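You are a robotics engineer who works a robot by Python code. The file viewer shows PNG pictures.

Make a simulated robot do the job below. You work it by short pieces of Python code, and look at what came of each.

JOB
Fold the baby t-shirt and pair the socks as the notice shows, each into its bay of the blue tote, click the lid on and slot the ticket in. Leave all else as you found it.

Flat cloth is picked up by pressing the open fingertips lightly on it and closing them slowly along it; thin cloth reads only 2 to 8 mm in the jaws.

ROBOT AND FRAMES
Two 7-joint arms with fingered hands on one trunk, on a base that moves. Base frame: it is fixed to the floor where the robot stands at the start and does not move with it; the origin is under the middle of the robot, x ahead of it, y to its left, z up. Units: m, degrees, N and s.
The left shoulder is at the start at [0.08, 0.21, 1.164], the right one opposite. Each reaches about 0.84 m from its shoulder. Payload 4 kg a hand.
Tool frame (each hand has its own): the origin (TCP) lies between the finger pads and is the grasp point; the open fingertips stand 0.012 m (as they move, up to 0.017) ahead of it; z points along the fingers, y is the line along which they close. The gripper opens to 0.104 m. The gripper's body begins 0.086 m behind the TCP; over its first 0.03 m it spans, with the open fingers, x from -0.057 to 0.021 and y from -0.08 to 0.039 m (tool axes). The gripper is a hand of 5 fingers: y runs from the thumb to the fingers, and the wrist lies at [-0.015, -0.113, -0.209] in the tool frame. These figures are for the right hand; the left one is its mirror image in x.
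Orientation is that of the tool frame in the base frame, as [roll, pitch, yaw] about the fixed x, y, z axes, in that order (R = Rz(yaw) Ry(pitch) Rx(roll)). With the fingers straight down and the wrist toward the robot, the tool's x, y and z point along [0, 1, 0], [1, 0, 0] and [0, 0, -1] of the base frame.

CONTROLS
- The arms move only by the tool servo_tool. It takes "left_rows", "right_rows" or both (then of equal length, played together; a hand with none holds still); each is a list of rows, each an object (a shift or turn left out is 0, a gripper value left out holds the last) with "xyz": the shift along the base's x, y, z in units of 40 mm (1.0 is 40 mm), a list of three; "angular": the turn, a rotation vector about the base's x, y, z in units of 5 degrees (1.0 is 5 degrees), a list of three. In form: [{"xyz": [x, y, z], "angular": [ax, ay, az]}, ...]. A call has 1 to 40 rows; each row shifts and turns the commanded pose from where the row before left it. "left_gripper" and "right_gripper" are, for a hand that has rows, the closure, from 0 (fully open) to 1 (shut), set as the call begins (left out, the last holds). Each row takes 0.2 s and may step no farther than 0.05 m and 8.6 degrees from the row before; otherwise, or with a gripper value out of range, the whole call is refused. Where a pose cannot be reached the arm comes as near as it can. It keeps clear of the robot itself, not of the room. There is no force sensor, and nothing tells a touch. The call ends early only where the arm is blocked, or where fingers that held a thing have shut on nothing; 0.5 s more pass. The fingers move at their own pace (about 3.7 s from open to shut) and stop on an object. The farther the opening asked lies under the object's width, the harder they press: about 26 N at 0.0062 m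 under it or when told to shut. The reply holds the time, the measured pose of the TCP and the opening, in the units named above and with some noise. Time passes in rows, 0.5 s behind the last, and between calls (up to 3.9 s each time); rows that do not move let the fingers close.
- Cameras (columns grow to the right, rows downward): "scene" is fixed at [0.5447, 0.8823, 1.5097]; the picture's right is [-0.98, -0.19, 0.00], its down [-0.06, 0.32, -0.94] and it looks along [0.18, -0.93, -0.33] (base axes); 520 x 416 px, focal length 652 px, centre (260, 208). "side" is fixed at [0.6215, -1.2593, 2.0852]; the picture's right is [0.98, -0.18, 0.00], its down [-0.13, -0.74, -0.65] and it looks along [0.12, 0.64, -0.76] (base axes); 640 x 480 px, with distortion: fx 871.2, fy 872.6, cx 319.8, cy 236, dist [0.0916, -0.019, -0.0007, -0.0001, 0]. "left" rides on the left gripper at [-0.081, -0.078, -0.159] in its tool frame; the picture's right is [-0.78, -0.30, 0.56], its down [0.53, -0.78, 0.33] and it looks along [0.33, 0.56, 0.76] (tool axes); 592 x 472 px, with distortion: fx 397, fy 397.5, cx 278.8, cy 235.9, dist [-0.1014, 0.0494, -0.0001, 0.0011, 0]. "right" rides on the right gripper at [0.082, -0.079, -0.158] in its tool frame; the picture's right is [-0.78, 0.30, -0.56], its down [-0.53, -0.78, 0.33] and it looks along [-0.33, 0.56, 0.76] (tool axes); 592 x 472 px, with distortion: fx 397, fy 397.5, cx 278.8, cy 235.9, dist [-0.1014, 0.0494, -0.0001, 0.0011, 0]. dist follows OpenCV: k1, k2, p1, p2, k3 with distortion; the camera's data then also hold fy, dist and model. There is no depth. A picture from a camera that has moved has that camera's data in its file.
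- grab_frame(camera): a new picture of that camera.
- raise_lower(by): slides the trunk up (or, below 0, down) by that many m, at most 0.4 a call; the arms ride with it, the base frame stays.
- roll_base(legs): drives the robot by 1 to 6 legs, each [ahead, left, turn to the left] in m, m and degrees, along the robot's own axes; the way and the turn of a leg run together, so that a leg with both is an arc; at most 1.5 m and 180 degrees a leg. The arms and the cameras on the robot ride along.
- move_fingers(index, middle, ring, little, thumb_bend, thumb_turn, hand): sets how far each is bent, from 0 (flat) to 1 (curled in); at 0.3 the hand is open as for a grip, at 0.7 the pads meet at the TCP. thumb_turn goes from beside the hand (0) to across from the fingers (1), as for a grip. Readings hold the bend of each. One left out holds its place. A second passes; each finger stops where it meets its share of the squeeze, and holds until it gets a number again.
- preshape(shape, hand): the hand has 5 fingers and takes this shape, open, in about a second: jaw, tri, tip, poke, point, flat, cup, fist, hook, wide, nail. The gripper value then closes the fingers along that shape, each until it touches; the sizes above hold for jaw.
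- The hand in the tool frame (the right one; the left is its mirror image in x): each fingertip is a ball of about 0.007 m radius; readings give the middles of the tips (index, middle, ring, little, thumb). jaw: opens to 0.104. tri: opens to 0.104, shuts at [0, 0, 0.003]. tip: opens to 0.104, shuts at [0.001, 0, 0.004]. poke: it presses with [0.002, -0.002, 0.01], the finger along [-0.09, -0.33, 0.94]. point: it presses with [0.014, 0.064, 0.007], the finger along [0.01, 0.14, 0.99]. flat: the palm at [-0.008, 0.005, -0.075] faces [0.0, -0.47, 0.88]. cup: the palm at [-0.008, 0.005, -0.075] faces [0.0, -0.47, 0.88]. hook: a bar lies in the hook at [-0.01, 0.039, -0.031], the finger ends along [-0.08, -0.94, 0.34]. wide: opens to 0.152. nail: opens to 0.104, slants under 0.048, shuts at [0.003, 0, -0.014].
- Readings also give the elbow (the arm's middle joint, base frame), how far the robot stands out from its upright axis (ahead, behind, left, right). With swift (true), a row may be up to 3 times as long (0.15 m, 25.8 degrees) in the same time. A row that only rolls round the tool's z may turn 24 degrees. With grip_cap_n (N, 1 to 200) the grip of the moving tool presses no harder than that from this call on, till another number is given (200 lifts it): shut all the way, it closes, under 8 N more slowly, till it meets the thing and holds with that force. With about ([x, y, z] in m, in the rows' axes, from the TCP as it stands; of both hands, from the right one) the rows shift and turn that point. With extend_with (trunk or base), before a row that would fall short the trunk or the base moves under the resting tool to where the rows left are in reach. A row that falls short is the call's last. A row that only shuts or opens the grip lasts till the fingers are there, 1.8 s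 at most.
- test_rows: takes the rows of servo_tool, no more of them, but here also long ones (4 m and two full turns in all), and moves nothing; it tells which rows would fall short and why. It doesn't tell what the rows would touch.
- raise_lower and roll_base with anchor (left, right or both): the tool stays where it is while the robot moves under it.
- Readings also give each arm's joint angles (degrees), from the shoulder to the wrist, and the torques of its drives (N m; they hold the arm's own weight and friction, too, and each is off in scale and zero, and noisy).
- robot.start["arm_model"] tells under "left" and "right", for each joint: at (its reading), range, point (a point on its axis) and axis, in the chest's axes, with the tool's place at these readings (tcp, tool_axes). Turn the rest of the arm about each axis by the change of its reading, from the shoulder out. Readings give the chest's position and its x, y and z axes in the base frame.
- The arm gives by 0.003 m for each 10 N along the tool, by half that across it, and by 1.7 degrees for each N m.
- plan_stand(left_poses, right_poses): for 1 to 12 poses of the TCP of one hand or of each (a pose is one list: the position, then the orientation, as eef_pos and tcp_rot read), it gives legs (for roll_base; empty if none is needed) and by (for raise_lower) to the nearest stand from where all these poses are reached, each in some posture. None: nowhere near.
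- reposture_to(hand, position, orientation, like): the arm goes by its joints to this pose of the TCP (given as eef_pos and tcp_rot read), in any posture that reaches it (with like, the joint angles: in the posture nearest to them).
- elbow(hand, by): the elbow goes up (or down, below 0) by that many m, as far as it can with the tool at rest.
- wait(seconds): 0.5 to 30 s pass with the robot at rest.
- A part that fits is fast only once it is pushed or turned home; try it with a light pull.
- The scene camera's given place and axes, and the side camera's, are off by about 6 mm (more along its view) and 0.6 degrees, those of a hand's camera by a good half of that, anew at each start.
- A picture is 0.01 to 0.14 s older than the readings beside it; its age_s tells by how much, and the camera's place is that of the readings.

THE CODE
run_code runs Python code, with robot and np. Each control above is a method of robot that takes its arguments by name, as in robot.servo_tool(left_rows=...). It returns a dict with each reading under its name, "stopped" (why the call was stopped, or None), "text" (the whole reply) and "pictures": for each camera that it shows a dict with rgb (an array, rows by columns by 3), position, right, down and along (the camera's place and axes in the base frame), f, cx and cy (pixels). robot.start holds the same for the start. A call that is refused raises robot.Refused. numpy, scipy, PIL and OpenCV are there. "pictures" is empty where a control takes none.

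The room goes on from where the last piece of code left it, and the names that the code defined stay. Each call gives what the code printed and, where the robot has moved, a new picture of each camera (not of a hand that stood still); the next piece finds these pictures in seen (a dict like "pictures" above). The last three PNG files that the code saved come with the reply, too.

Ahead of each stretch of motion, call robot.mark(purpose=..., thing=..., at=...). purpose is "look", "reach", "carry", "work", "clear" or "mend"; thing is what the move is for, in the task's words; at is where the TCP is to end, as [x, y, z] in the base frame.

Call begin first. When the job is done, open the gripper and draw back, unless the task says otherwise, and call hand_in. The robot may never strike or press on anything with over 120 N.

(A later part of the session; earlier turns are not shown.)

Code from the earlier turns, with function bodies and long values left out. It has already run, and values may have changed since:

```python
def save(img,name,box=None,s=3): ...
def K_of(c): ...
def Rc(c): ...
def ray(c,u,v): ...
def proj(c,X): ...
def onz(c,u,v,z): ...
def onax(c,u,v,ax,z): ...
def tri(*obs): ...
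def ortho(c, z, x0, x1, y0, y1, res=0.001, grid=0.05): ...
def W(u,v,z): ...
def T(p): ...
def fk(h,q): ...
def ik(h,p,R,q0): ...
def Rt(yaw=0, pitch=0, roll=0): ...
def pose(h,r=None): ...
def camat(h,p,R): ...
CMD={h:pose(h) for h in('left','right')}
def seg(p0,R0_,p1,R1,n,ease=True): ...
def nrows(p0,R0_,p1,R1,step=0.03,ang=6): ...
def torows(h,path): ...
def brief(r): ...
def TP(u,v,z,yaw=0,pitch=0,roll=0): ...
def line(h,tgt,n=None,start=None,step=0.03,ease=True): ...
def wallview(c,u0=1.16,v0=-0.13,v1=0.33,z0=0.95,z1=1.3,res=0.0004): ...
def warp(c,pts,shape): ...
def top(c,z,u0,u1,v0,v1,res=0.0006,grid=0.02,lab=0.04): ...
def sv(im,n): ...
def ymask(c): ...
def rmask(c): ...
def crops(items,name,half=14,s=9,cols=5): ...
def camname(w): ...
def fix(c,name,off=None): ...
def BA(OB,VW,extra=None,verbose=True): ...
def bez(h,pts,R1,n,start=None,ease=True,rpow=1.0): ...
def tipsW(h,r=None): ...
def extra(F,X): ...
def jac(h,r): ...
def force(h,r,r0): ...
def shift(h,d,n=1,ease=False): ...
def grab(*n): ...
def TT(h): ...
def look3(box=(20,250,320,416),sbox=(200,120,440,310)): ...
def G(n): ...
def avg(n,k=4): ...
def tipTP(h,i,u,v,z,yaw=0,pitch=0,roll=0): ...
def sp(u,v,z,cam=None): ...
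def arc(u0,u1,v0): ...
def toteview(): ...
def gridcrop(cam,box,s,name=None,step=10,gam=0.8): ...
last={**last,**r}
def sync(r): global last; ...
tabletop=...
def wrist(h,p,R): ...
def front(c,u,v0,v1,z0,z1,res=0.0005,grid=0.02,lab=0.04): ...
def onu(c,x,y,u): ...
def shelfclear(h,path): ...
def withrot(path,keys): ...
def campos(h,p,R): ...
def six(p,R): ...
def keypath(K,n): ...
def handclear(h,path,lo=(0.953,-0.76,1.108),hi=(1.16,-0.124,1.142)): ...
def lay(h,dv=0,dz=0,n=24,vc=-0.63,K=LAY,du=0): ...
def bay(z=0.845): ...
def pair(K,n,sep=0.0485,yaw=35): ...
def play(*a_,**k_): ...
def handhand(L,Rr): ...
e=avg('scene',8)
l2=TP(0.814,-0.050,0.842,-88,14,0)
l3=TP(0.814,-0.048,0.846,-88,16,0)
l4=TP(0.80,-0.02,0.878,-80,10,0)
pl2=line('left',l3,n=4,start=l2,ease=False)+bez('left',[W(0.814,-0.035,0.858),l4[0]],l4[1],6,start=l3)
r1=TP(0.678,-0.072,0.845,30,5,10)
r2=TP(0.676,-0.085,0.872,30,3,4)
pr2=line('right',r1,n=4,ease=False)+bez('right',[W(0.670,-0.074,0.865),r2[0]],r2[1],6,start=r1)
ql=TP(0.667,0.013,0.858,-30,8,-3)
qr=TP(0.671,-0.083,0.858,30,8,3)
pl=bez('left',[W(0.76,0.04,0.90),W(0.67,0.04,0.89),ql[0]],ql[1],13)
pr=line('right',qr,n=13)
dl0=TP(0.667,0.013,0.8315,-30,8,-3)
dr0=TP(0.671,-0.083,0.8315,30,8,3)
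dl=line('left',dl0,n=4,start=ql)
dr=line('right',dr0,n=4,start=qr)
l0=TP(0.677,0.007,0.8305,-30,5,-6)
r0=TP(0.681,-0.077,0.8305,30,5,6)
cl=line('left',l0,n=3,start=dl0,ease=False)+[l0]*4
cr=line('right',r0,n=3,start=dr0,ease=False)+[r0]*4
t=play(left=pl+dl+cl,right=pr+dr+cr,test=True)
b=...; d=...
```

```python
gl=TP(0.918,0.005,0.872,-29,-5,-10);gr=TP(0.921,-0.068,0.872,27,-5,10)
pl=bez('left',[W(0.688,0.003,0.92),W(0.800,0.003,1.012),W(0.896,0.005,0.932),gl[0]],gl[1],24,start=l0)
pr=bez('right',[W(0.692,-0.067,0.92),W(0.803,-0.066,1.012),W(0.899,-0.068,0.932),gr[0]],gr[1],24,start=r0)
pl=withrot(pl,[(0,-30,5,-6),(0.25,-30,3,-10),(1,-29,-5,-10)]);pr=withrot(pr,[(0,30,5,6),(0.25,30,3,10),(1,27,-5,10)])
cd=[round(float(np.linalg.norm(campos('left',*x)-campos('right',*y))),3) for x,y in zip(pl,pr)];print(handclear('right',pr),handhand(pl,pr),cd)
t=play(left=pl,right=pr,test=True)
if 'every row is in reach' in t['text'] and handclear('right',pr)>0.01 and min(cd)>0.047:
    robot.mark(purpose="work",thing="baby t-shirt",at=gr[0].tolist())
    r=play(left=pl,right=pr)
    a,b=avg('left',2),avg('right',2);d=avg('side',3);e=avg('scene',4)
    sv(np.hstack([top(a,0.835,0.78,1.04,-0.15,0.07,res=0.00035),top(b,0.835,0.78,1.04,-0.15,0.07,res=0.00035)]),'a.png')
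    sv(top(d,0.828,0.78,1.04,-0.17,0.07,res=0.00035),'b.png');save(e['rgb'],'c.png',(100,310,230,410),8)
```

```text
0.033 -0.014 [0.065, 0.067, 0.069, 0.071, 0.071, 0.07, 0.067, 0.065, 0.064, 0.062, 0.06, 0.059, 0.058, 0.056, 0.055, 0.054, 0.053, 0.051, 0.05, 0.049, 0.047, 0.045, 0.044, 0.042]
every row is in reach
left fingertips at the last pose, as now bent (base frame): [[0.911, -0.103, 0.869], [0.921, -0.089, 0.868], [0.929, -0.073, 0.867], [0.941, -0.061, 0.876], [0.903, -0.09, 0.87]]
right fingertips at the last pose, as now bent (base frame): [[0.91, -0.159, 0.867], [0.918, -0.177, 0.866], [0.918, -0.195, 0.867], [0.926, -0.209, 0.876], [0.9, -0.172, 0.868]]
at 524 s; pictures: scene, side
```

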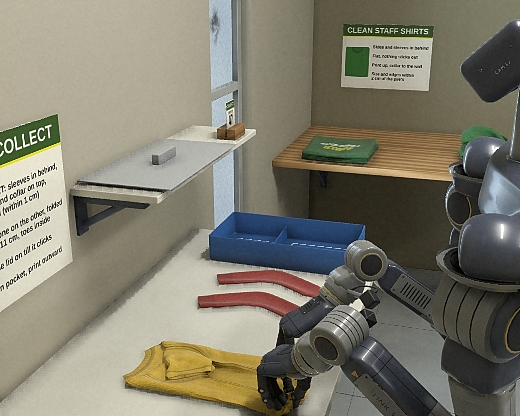

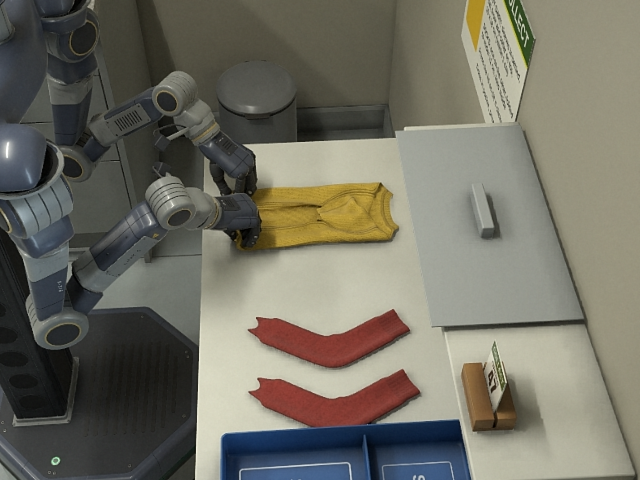

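```python
pl=withrot(pl,[(0,-30,5,-6),(0.25,-30,3,-10),(1,-30,-3,-11)]);pr=withrot(pr,[(0,30,5,6),(0.25,30,3,10),(1,29,-3,11)])
cd=[round(float(np.linalg.norm(campos('left',*x)-campos('right',*y))),3) for x,y in zip(pl,pr)];print(handclear('right',pr),handhand(pl,pr),min(cd))
t=play(left=pl,right=pr,test=True)
if 'every row is in reach' in t['text'] and handclear('right',pr)>0.01 and min(cd)>0.05:
    robot.mark(purpose="work",thing="baby t-shirt",at=gr[0].tolist())
    r=play(left=pl,right=pr)
    a,b=avg('left',2),avg('right',2);d=avg('side',3);e=avg('scene',4)
    sv(np.hstack([top(a,0.835,0.78,1.04,-0.15,0.07,res=0.00035),top(b,0.835,0.78,1.04,-0.15,0.07,res=0.00035)]),'a.png')
    sv(top(d,0.828,0.78,1.04,-0.17,0.07,res=0.00035),'b.png');save(e['rgb'],'c.png',(100,310,230,410),8)
```

```text
0.036 0.0 0.056
every row is in reach
left fingertips at the last pose, as now bent (base frame): [[0.911, -0.103, 0.869], [0.921, -0.089, 0.868], [0.929, -0.074, 0.867], [0.941, -0.062, 0.876], [0.903, -0.09, 0.87]]
right fingertips at the last pose, as now bent (base frame): [[0.91, -0.159, 0.868], [0.919, -0.177, 0.866], [0.919, -0.195, 0.866], [0.927, -0.208, 0.875], [0.9, -0.172, 0.868]]
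t=529.5 stopped=None
 left T=[0.9182 0.0056 0.8715] cmd=[0.918 0.005 0.872] gap=0.0 elbowT=[0.62  0.25  0.959] q=[15.5, 57.1, -44.7, 68.7, 49.2, -76.7, 3.2]
 right T=[ 0.921  -0.0685  0.8711] cmd=[ 0.921 -0.068  0.872] gap=0.0 elbowT=[ 0.625 -0.322  0.964] q=[13.9, 58.0, -46.0, 67.6, 48.8, -75.3, 5.7]
at 530 s; pictures: scene, right, left, side, a.png, b.png, c.png
```

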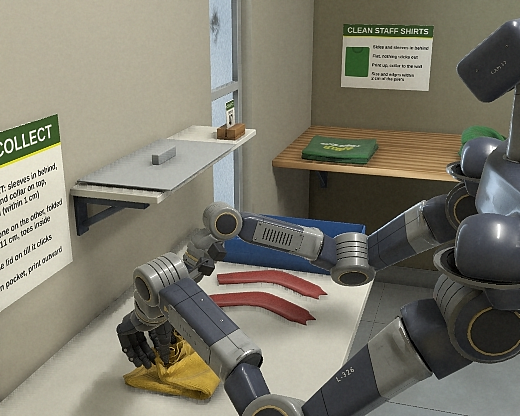

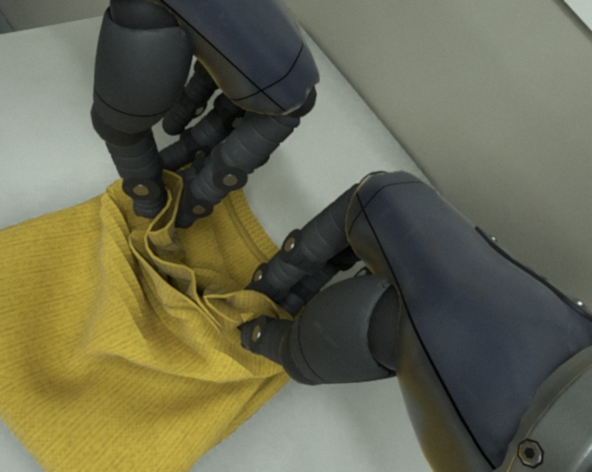

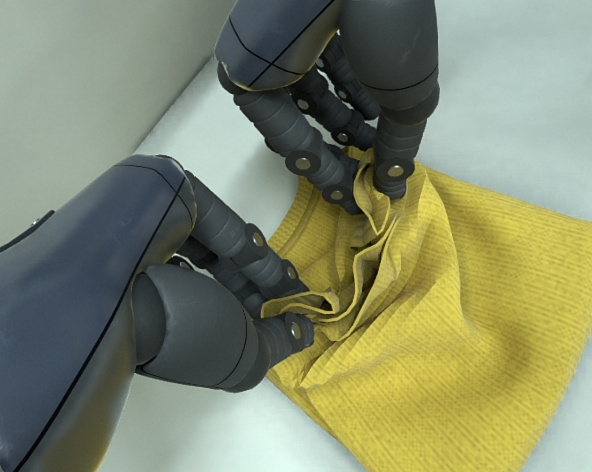

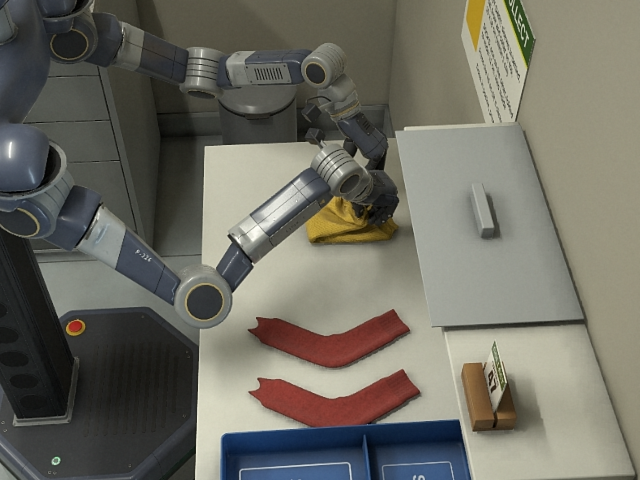

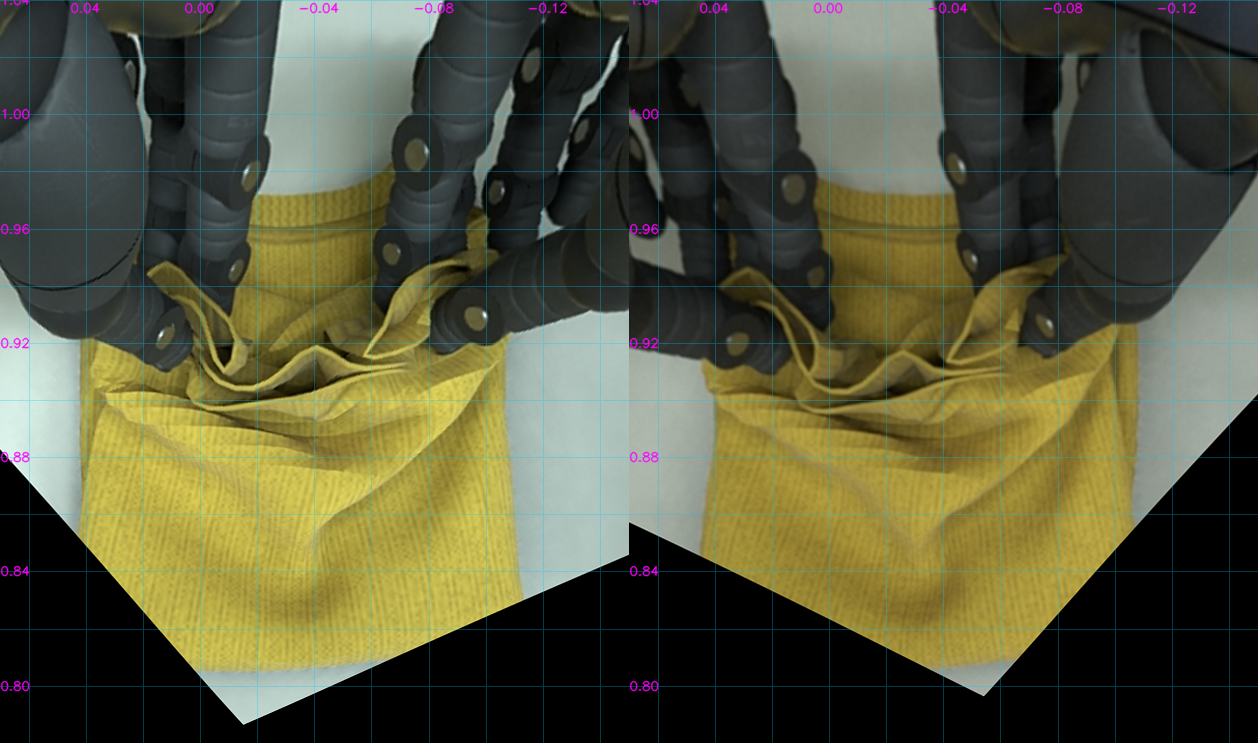

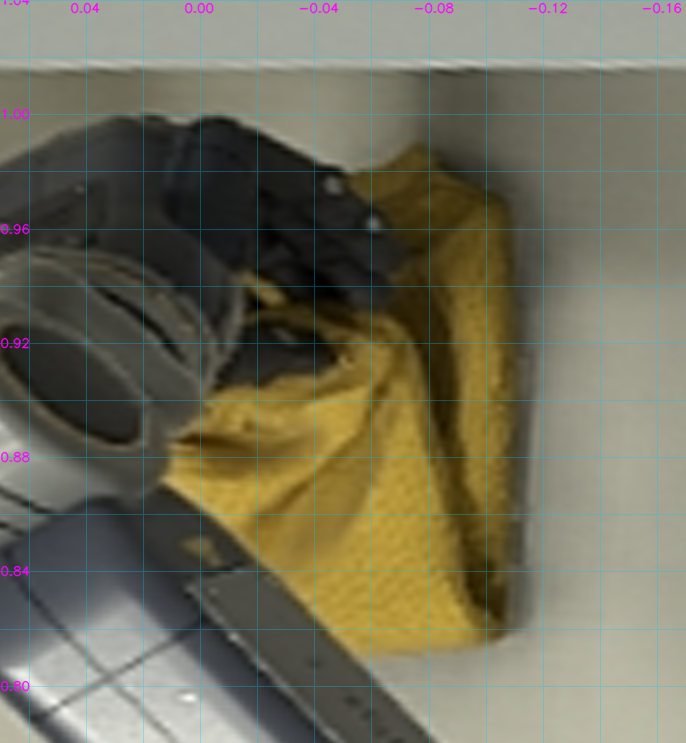

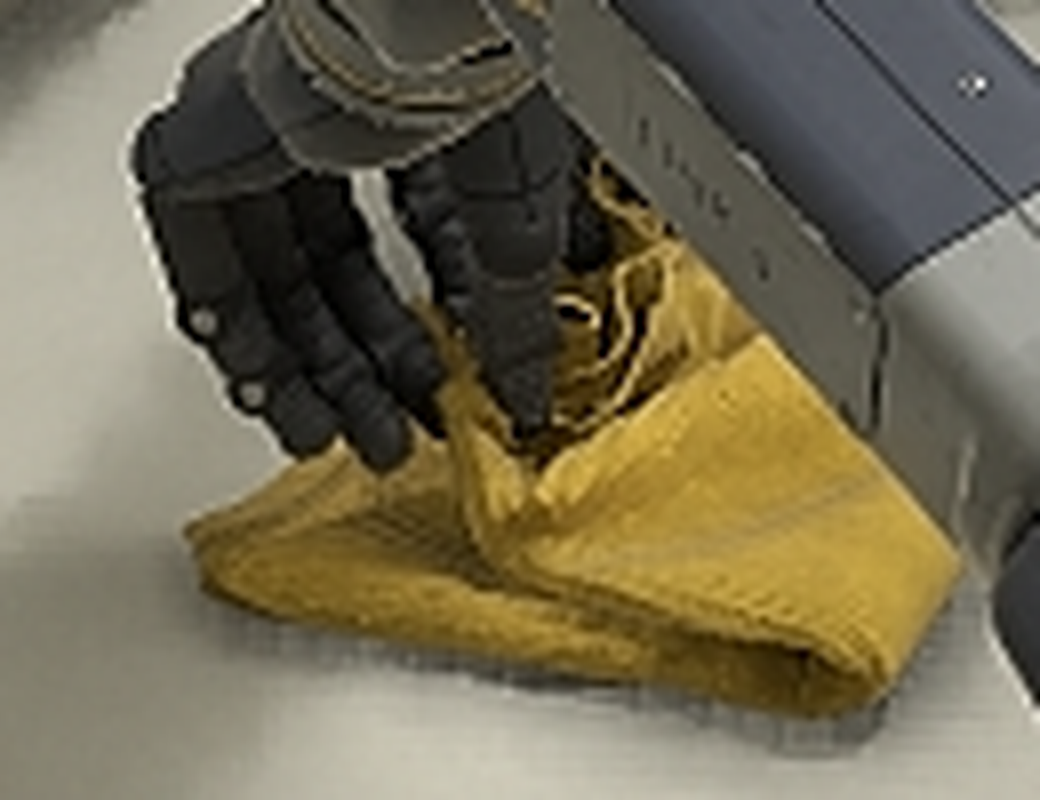

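```python
l1=TP(0.929,0.011,0.864,-29,-3,-8);r1=TP(0.928,-0.077,0.864,28,-3,8)
l2=TP(0.947,0.008,0.862,-28,2,-8);r2=TP(0.946,-0.074,0.862,27,2,8)
l3=TP(0.990,0.010,0.860,-28,8,-7);r3=TP(0.989,-0.076,0.860,27,8,7)
pl=line('left',l1,n=4,ease=False);pr=line('right',r1,n=4,ease=False)
pl2=line('left',l2,n=5,start=l1,ease=False)+line('left',l3,n=7,start=l2,ease=False)
pr2=line('right',r2,n=5,start=r1,ease=False)+line('right',r3,n=7,start=r2,ease=False)
cd=[round(float(np.linalg.norm(campos('left',*x)-campos('right',*y))),3) for x,y in zip(pl+pl2,pr+pr2)]
print(handclear('right',pr+pr2),min(cd))
t=play(left=pl+pl2,right=pr+pr2,test=True)
if 'every row is in reach' in t['text'] and handclear('right',pr+pr2)>0.01 and min(cd)>0.048:
    robot.mark(purpose="work",thing="baby t-shirt",at=r3[0].tolist())
    r=play(left=pl,right=pr,quiet=True)
    r=play(left=pl2,right=pr2,lg=0.70,rg=0.70)
    a,b=avg('left',2),avg('right',2);d=avg('side',3);e=avg('scene',4)
    sv(np.hstack([top(a,0.835,0.78,1.04,-0.15,0.07,res=0.00035),top(b,0.835,0.78,1.04,-0.15,0.07,res=0.00035)]),'a.png')
    sv(top(d,0.828,0.78,1.04,-0.17,0.07,res=0.00035),'b.png');save(e['rgb'],'c.png',(100,310,230,410),8)
```

```text
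0.032 0.052
every row is in reach
left fingertips at the last pose, as now bent (base frame): [[0.985, -0.107, 0.857], [0.992, -0.091, 0.857], [1.0, -0.076, 0.856], [1.01, -0.063, 0.867], [0.975, -0.094, 0.856]]
right fingertips at the last pose, as now bent (base frame): [[0.978, -0.176, 0.856], [0.987, -0.192, 0.854], [0.985, -0.211, 0.856], [0.99, -0.225, 0.866], [0.968, -0.188, 0.854]]
t=533.5 stopped=None
 left T=[0.9897 0.0108 0.8594] cmd=[0.99 0.01 0.86] gap=0.0313 elbowT=[0.625 0.243 0.962] q=[13.5, 57.6, -44.7, 59.4, 45.7, -59.5, -1.2]
 right T=[ 0.9899 -0.0763  0.8592] cmd=[ 0.989 -0.076  0.86 ] gap=0.0316 elbowT=[ 0.625 -0.314  0.96 ] q=[12.2, 57.4, -44.6, 59.6, 43.8, -58.8, 1.2]
at 533 s; pictures: scene, right, left, side, a.png, b.png, c.png
```

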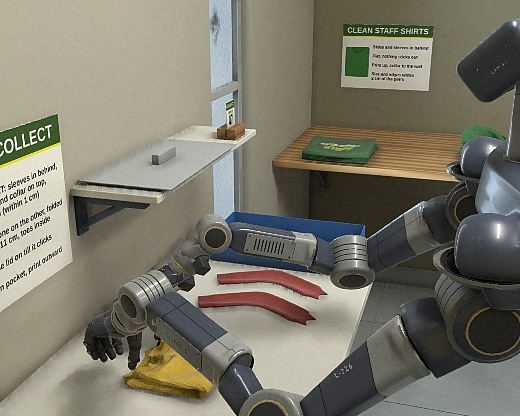

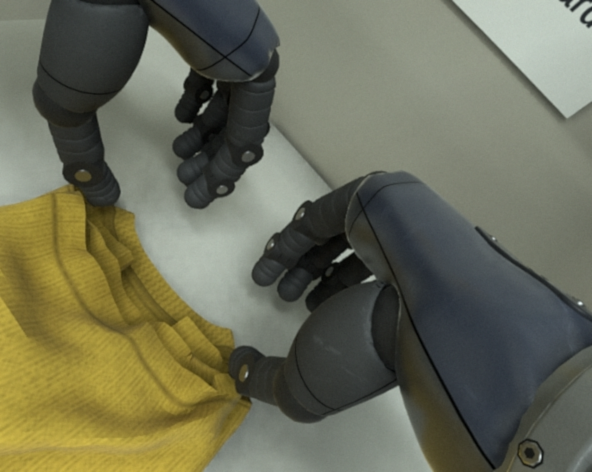

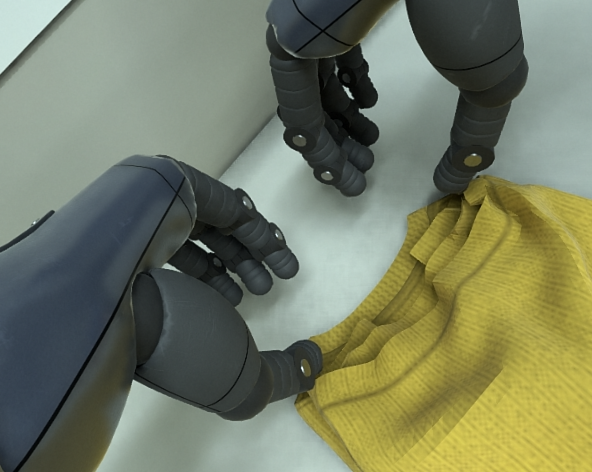

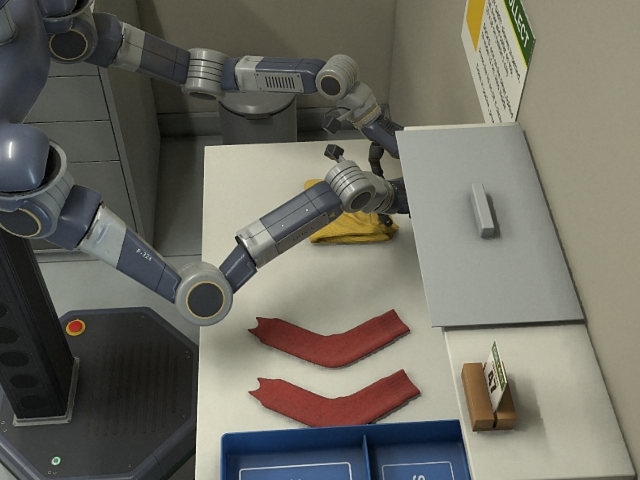

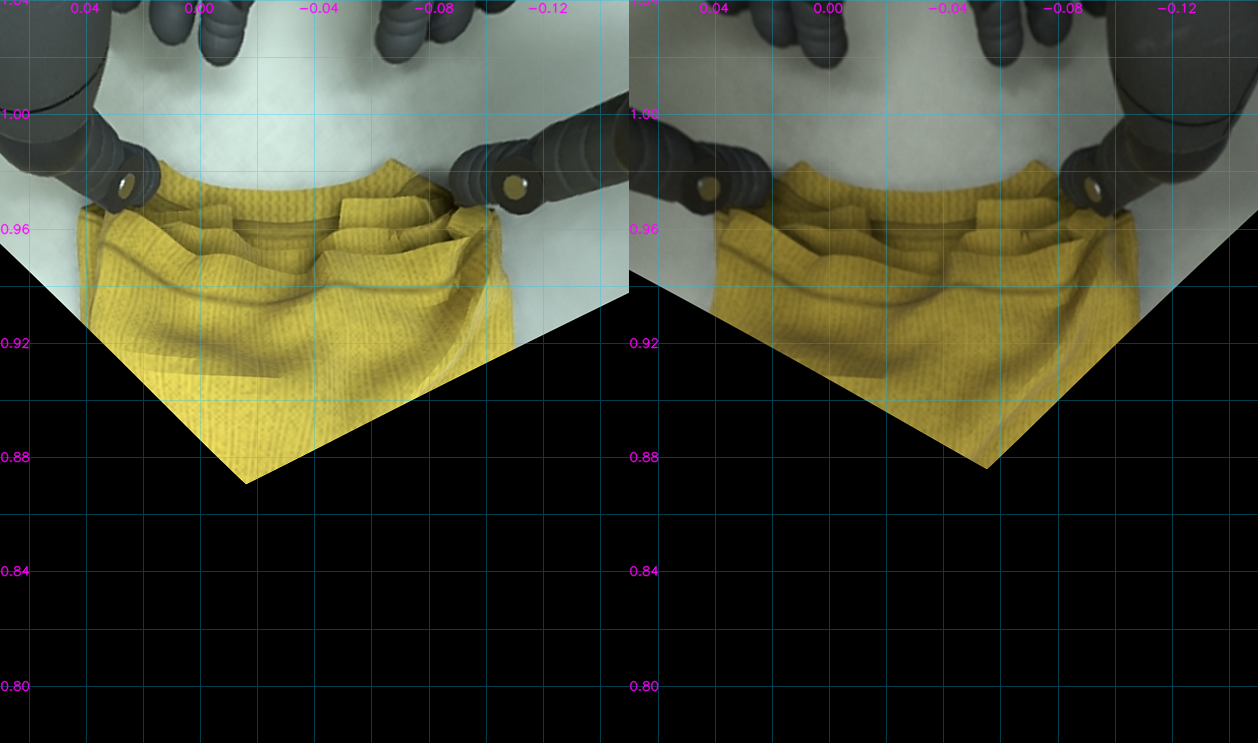

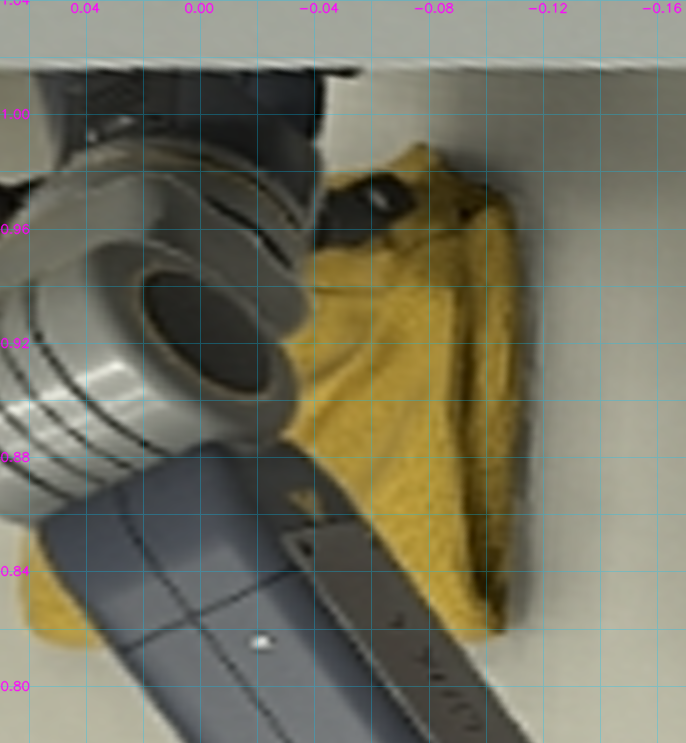

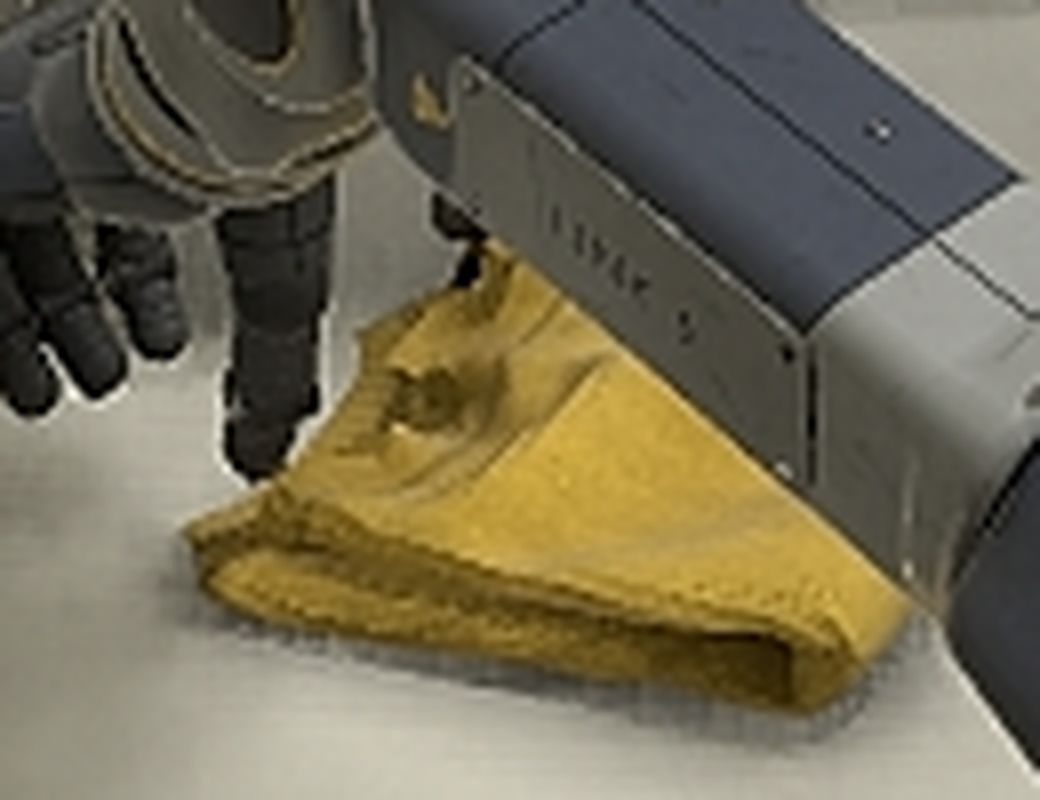

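```python
ql=TP(0.9706,0.0195,0.862,-11,0,-15);qr=TP(0.9665,-0.0795,0.862,11,0,15)
pl=bez('left',[W(0.992,0.012,0.882),W(0.971,0.019,0.884),ql[0]],ql[1],9)
pr=bez('right',[W(0.990,-0.077,0.880),W(0.967,-0.079,0.882),qr[0]],qr[1],9)
dl0=TP(0.9706,0.0195,0.8325,-11,-1,-15);dr0=TP(0.9665,-0.0795,0.8325,11,-1,15)
dl=line('left',dl0,n=5,start=ql);dr=line('right',dr0,n=5,start=qr)
cd=[round(float(np.linalg.norm(campos('left',*x)-campos('right',*y))),3) for x,y in zip(pl+dl,pr+dr)]
print(handclear('right',pr+dr),handhand(pl+dl,pr+dr),cd)
t=play(left=pl+dl,right=pr+dr,test=True)
if 'every row is in reach' in t['text'] and handclear('right',pr+dr)>0.01 and min(cd)>0.048:
    robot.mark(purpose="reach",thing="baby t-shirt",at=dr0[0].tolist())
    ref=dict(last)
    r=play(left=pl+dl,right=pr+dr,lg=0.62,rg=0.57)
    for h in('left','right'):print(h,force(h,r,ref).round(1),T(tipsW(h)).round(3))
    a,b=avg('left',2),avg('right',2)
    sv(np.hstack([top(a,0.83,0.86,1.04,-0.15,0.07,res=0.00035),top(b,0.83,0.86,1.04,-0.15,0.07,res=0.00035)]),'a.png')
    save(np.hstack([a['rgb'][60:420,200:520],b['rgb'][60:420,40:360]]),'c.png',None,2.2)
```

```text
0.024 -0.002 [0.064, 0.062, 0.061, 0.059, 0.058, 0.057, 0.057, 0.056, 0.055, 0.055, 0.055, 0.055, 0.055, 0.055]
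every row is in reach
left fingertips at the last pose, as now bent (base frame): [[0.986, -0.101, 0.83], [0.991, -0.085, 0.825], [0.996, -0.068, 0.825], [1.005, -0.053, 0.832], [0.943, -0.081, 0.83]]
right fingertips at the last pose, as now bent (base frame): [[0.974, -0.177, 0.829], [0.976, -0.193, 0.825], [0.977, -0.21, 0.823], [0.981, -0.228, 0.832], [0.928, -0.187, 0.829]]
t=536.6 stopped=None
 left T=[0.97   0.0203 0.8367] cmd=[0.9706 0.0195 0.8325] gap=0.0386 elbowT=[0.617 0.242 0.952] q=[13.7, 55.3, -44.3, 60.6, 39.9, -64.9, 18.6]
 right T=[ 0.9661 -0.0802  0.8366] cmd=[ 0.9665 -0.0795  0.8325] gap=0.0443 elbowT=[ 0.619 -0.311  0.951] q=[11.8, 55.0, -44.2, 60.9, 38.6, -64.9, 20.4]
left [1.1 0.3 5.3] [[0.994 0.008 0.834]
 [0.998 0.025 0.829]
 [1.001 0.041 0.83 ]
 [1.007 0.058 0.836]
 [0.943 0.024 0.835]]
right [-1.6 -1.2  8.6] [[ 0.994 -0.067  0.834]
 [ 0.997 -0.083  0.829]
 [ 1.001 -0.101  0.828]
 [ 1.006 -0.117  0.836]
 [ 0.936 -0.084  0.834]]
at 537 s; pictures: scene, right, left, side, a.png, c.png
```

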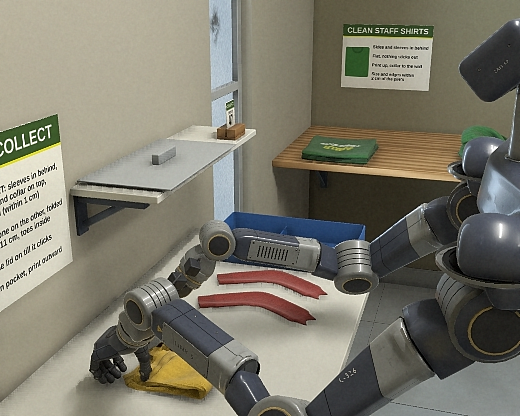

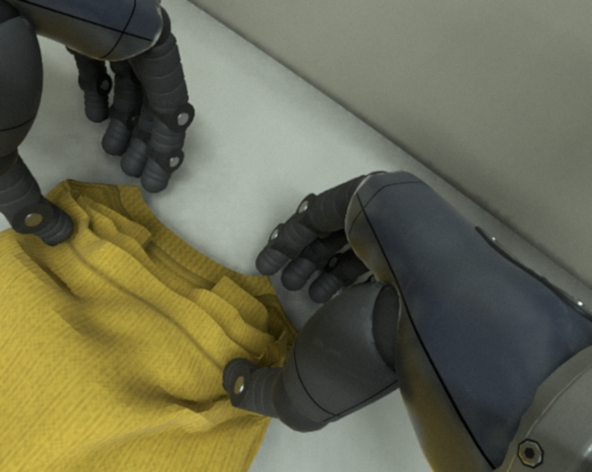

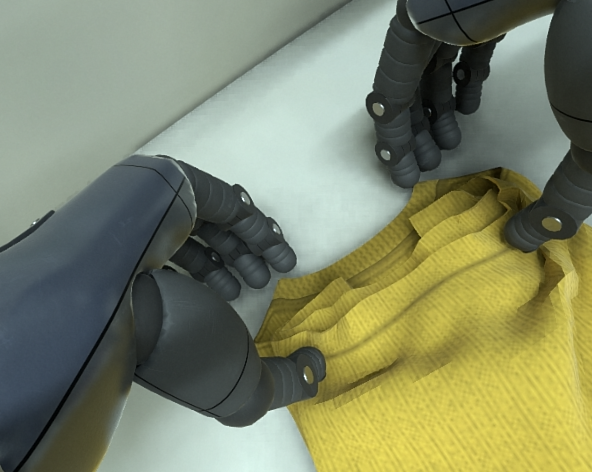

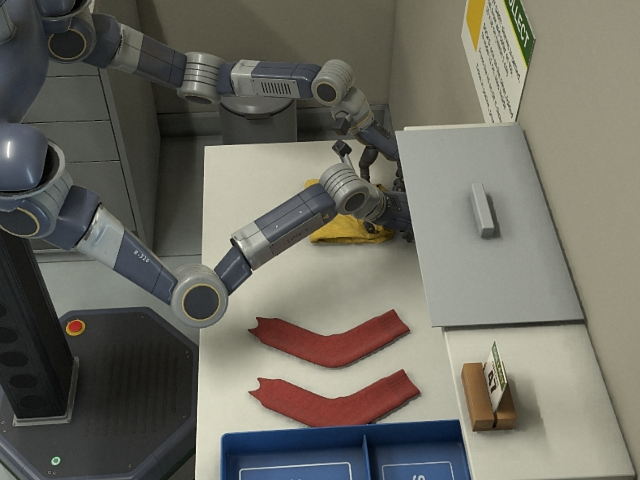

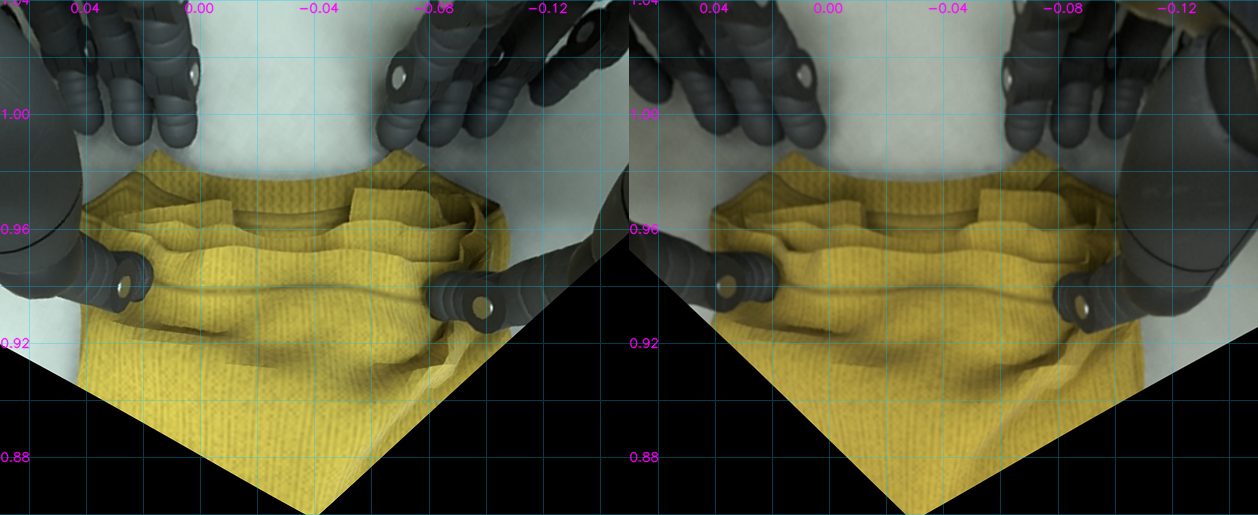

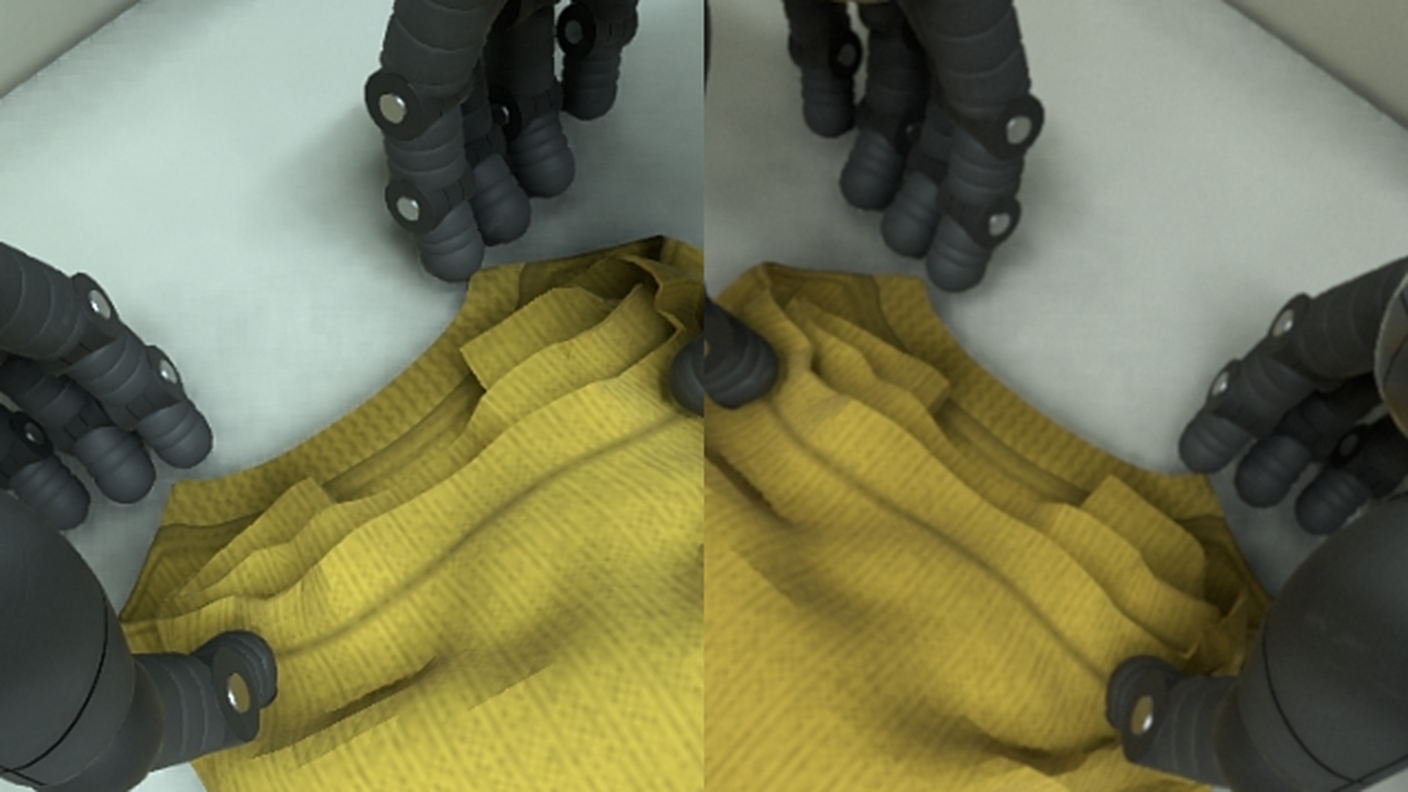

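```python
l0=TP(0.9590,0.0205,0.8320,-11,-1,-15);r0=TP(0.9545,-0.0805,0.8320,11,-1,15)
r=play(left=line('left',l0,n=6,ease=False)+[l0]*4,right=line('right',r0,n=6,ease=False)+[r0]*4,lg=1,rg=1)
a,b=avg('left',2),avg('right',2);e=avg('scene',4)
save(np.hstack([a['rgb'][60:420,200:560],b['rgb'][60:420,0:360]]),'c.png',None,2.0);save(e['rgb'],'b.png',(90,310,220,410),8)
for h in('left','right'):print(h,last[h+'_fingertips'])
```

```text
t=539.0 stopped=None
 left T=[0.958  0.0215 0.8372] cmd=[0.959  0.0205 0.832 ] gap=0.0 elbowT=[0.61  0.246 0.944] q=[15.1, 53.5, -44.7, 64.5, 38.9, -66.4, 19.6]
 right T=[ 0.9549 -0.0809  0.8355] cmd=[ 0.9545 -0.0805  0.832 ] gap=0.0046 elbowT=[ 0.611 -0.315  0.943] q=[13.1, 53.2, -44.5, 64.5, 37.5, -66.1, 21.5]
left [[-0.0076, 0.0012, 0.0043], [0.0093, 0.0007, 0.0033], [0.0282, -0.0012, 0.0005], [0.0421, 0.0007, -0.0123], [-0.0011, -0.0111, 0.0031]]
right [[0.0061, -0.0012, 0.0021], [-0.01, 0.0003, 0.0039], [-0.0263, -0.0006, 0.0006], [-0.042, 0.0004, -0.0123], [0.002, -0.0168, 0.0011]]
at 540 s; pictures: scene, right, left, side, c.png, b.png
```

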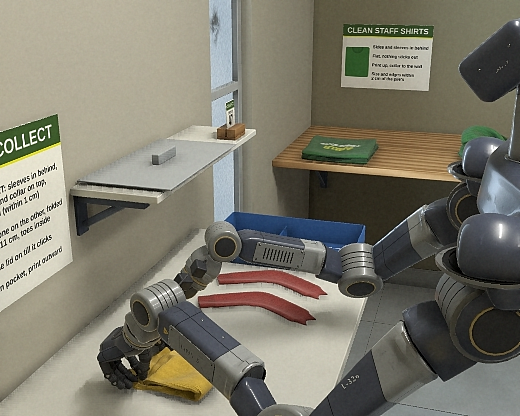

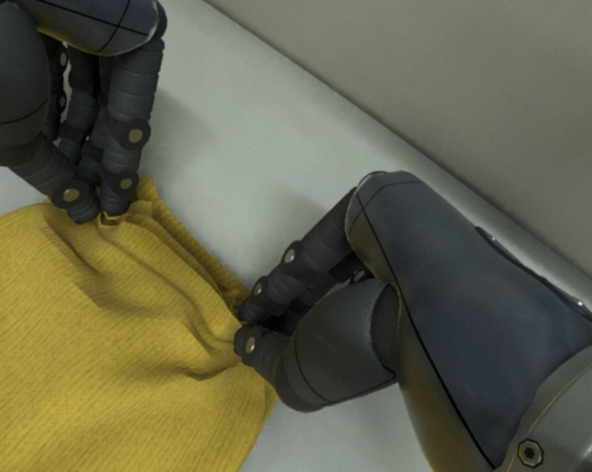

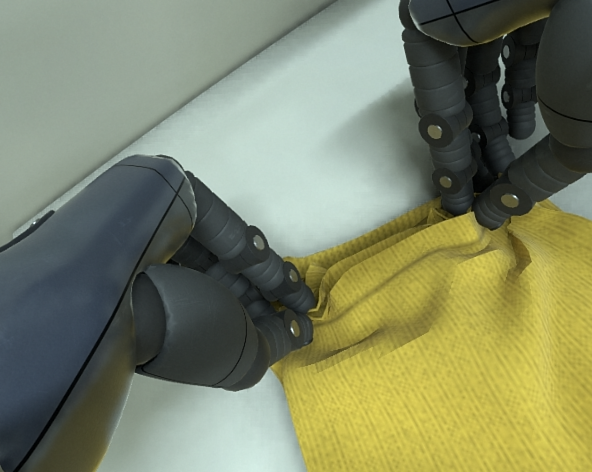

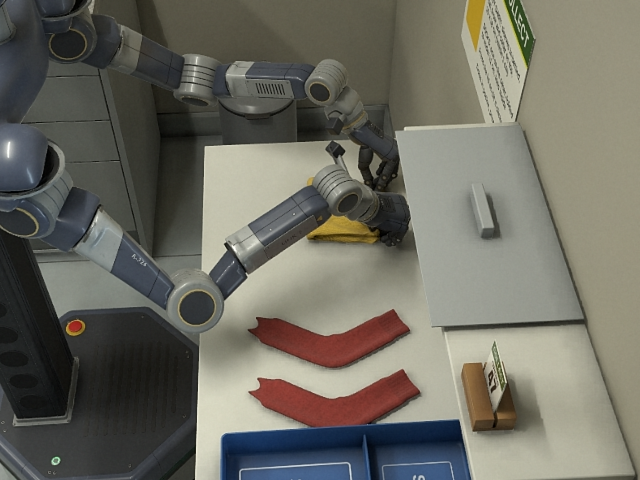

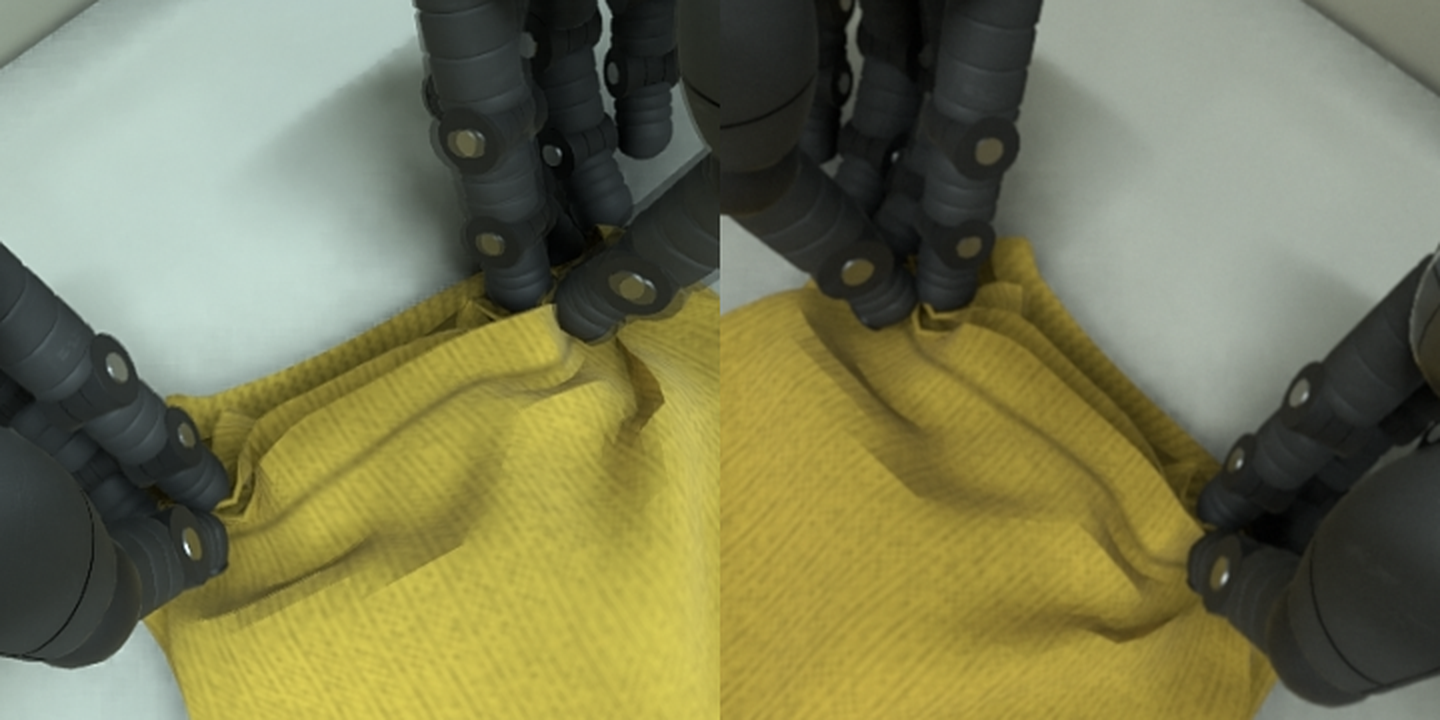

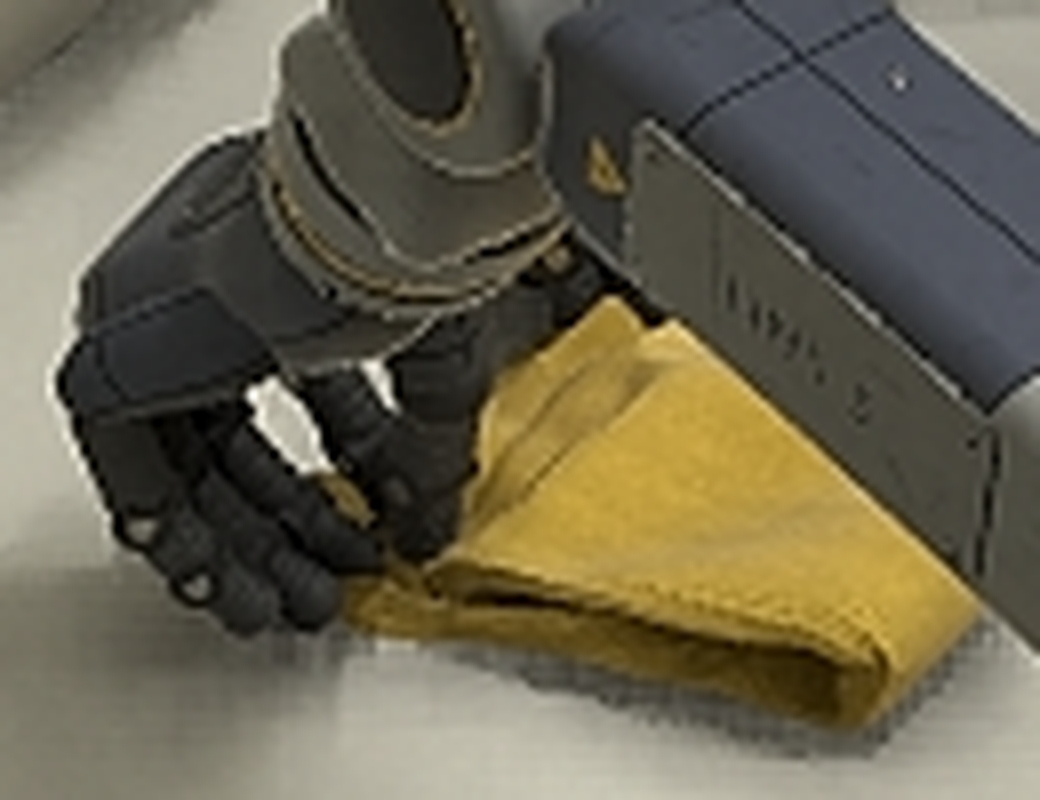

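```python
l1=TP(0.952,0.0205,0.862,-12,1,-14);r1=TP(0.948,-0.0805,0.862,12,1,14)
robot.mark(purpose="carry",thing="baby t-shirt",at=r1[0].tolist())
r=play(left=line('left',l1,n=5),right=line('right',r1,n=5))
a,b=avg('left',2),avg('right',2);e=avg('scene',4)
save(np.hstack([a['rgb'][60:420,200:560],b['rgb'][60:420,0:360]]),'c.png',None,2.0);save(e['rgb'],'b.png',(90,310,220,410),8)
for h in('left','right'):print(h,last[h+'_fingertips'])
```

```text
t=541.5 stopped=None
 left T=[0.9514 0.0214 0.8621] cmd=[0.952  0.0205 0.862 ] gap=0.0 elbowT=[0.61  0.251 0.946] q=[16.2, 53.8, -44.5, 69.9, 37.8, -69.8, 20.9]
 right T=[ 0.9482 -0.0808  0.8618] cmd=[ 0.948  -0.0805  0.862 ] gap=0.0 elbowT=[ 0.611 -0.319  0.944] q=[14.2, 53.5, -44.4, 70.3, 36.1, -69.6, 22.9]
left [[-0.0067, 0.0018, 0.0042], [0.0114, -0.0019, 0.0019], [0.0282, -0.0012, 0.0005], [0.0421, 0.0007, -0.0123], [0.0003, -0.0086, 0.0031]]
right [[0.0055, -0.0006, 0.0034], [-0.0096, -0.002, 0.0034], [-0.0263, -0.0006, 0.0006], [-0.042, 0.0004, -0.0123], [0.0025, -0.013, 0.002]]
at 542 s; pictures: scene, right, left, side, c.png, b.png
```

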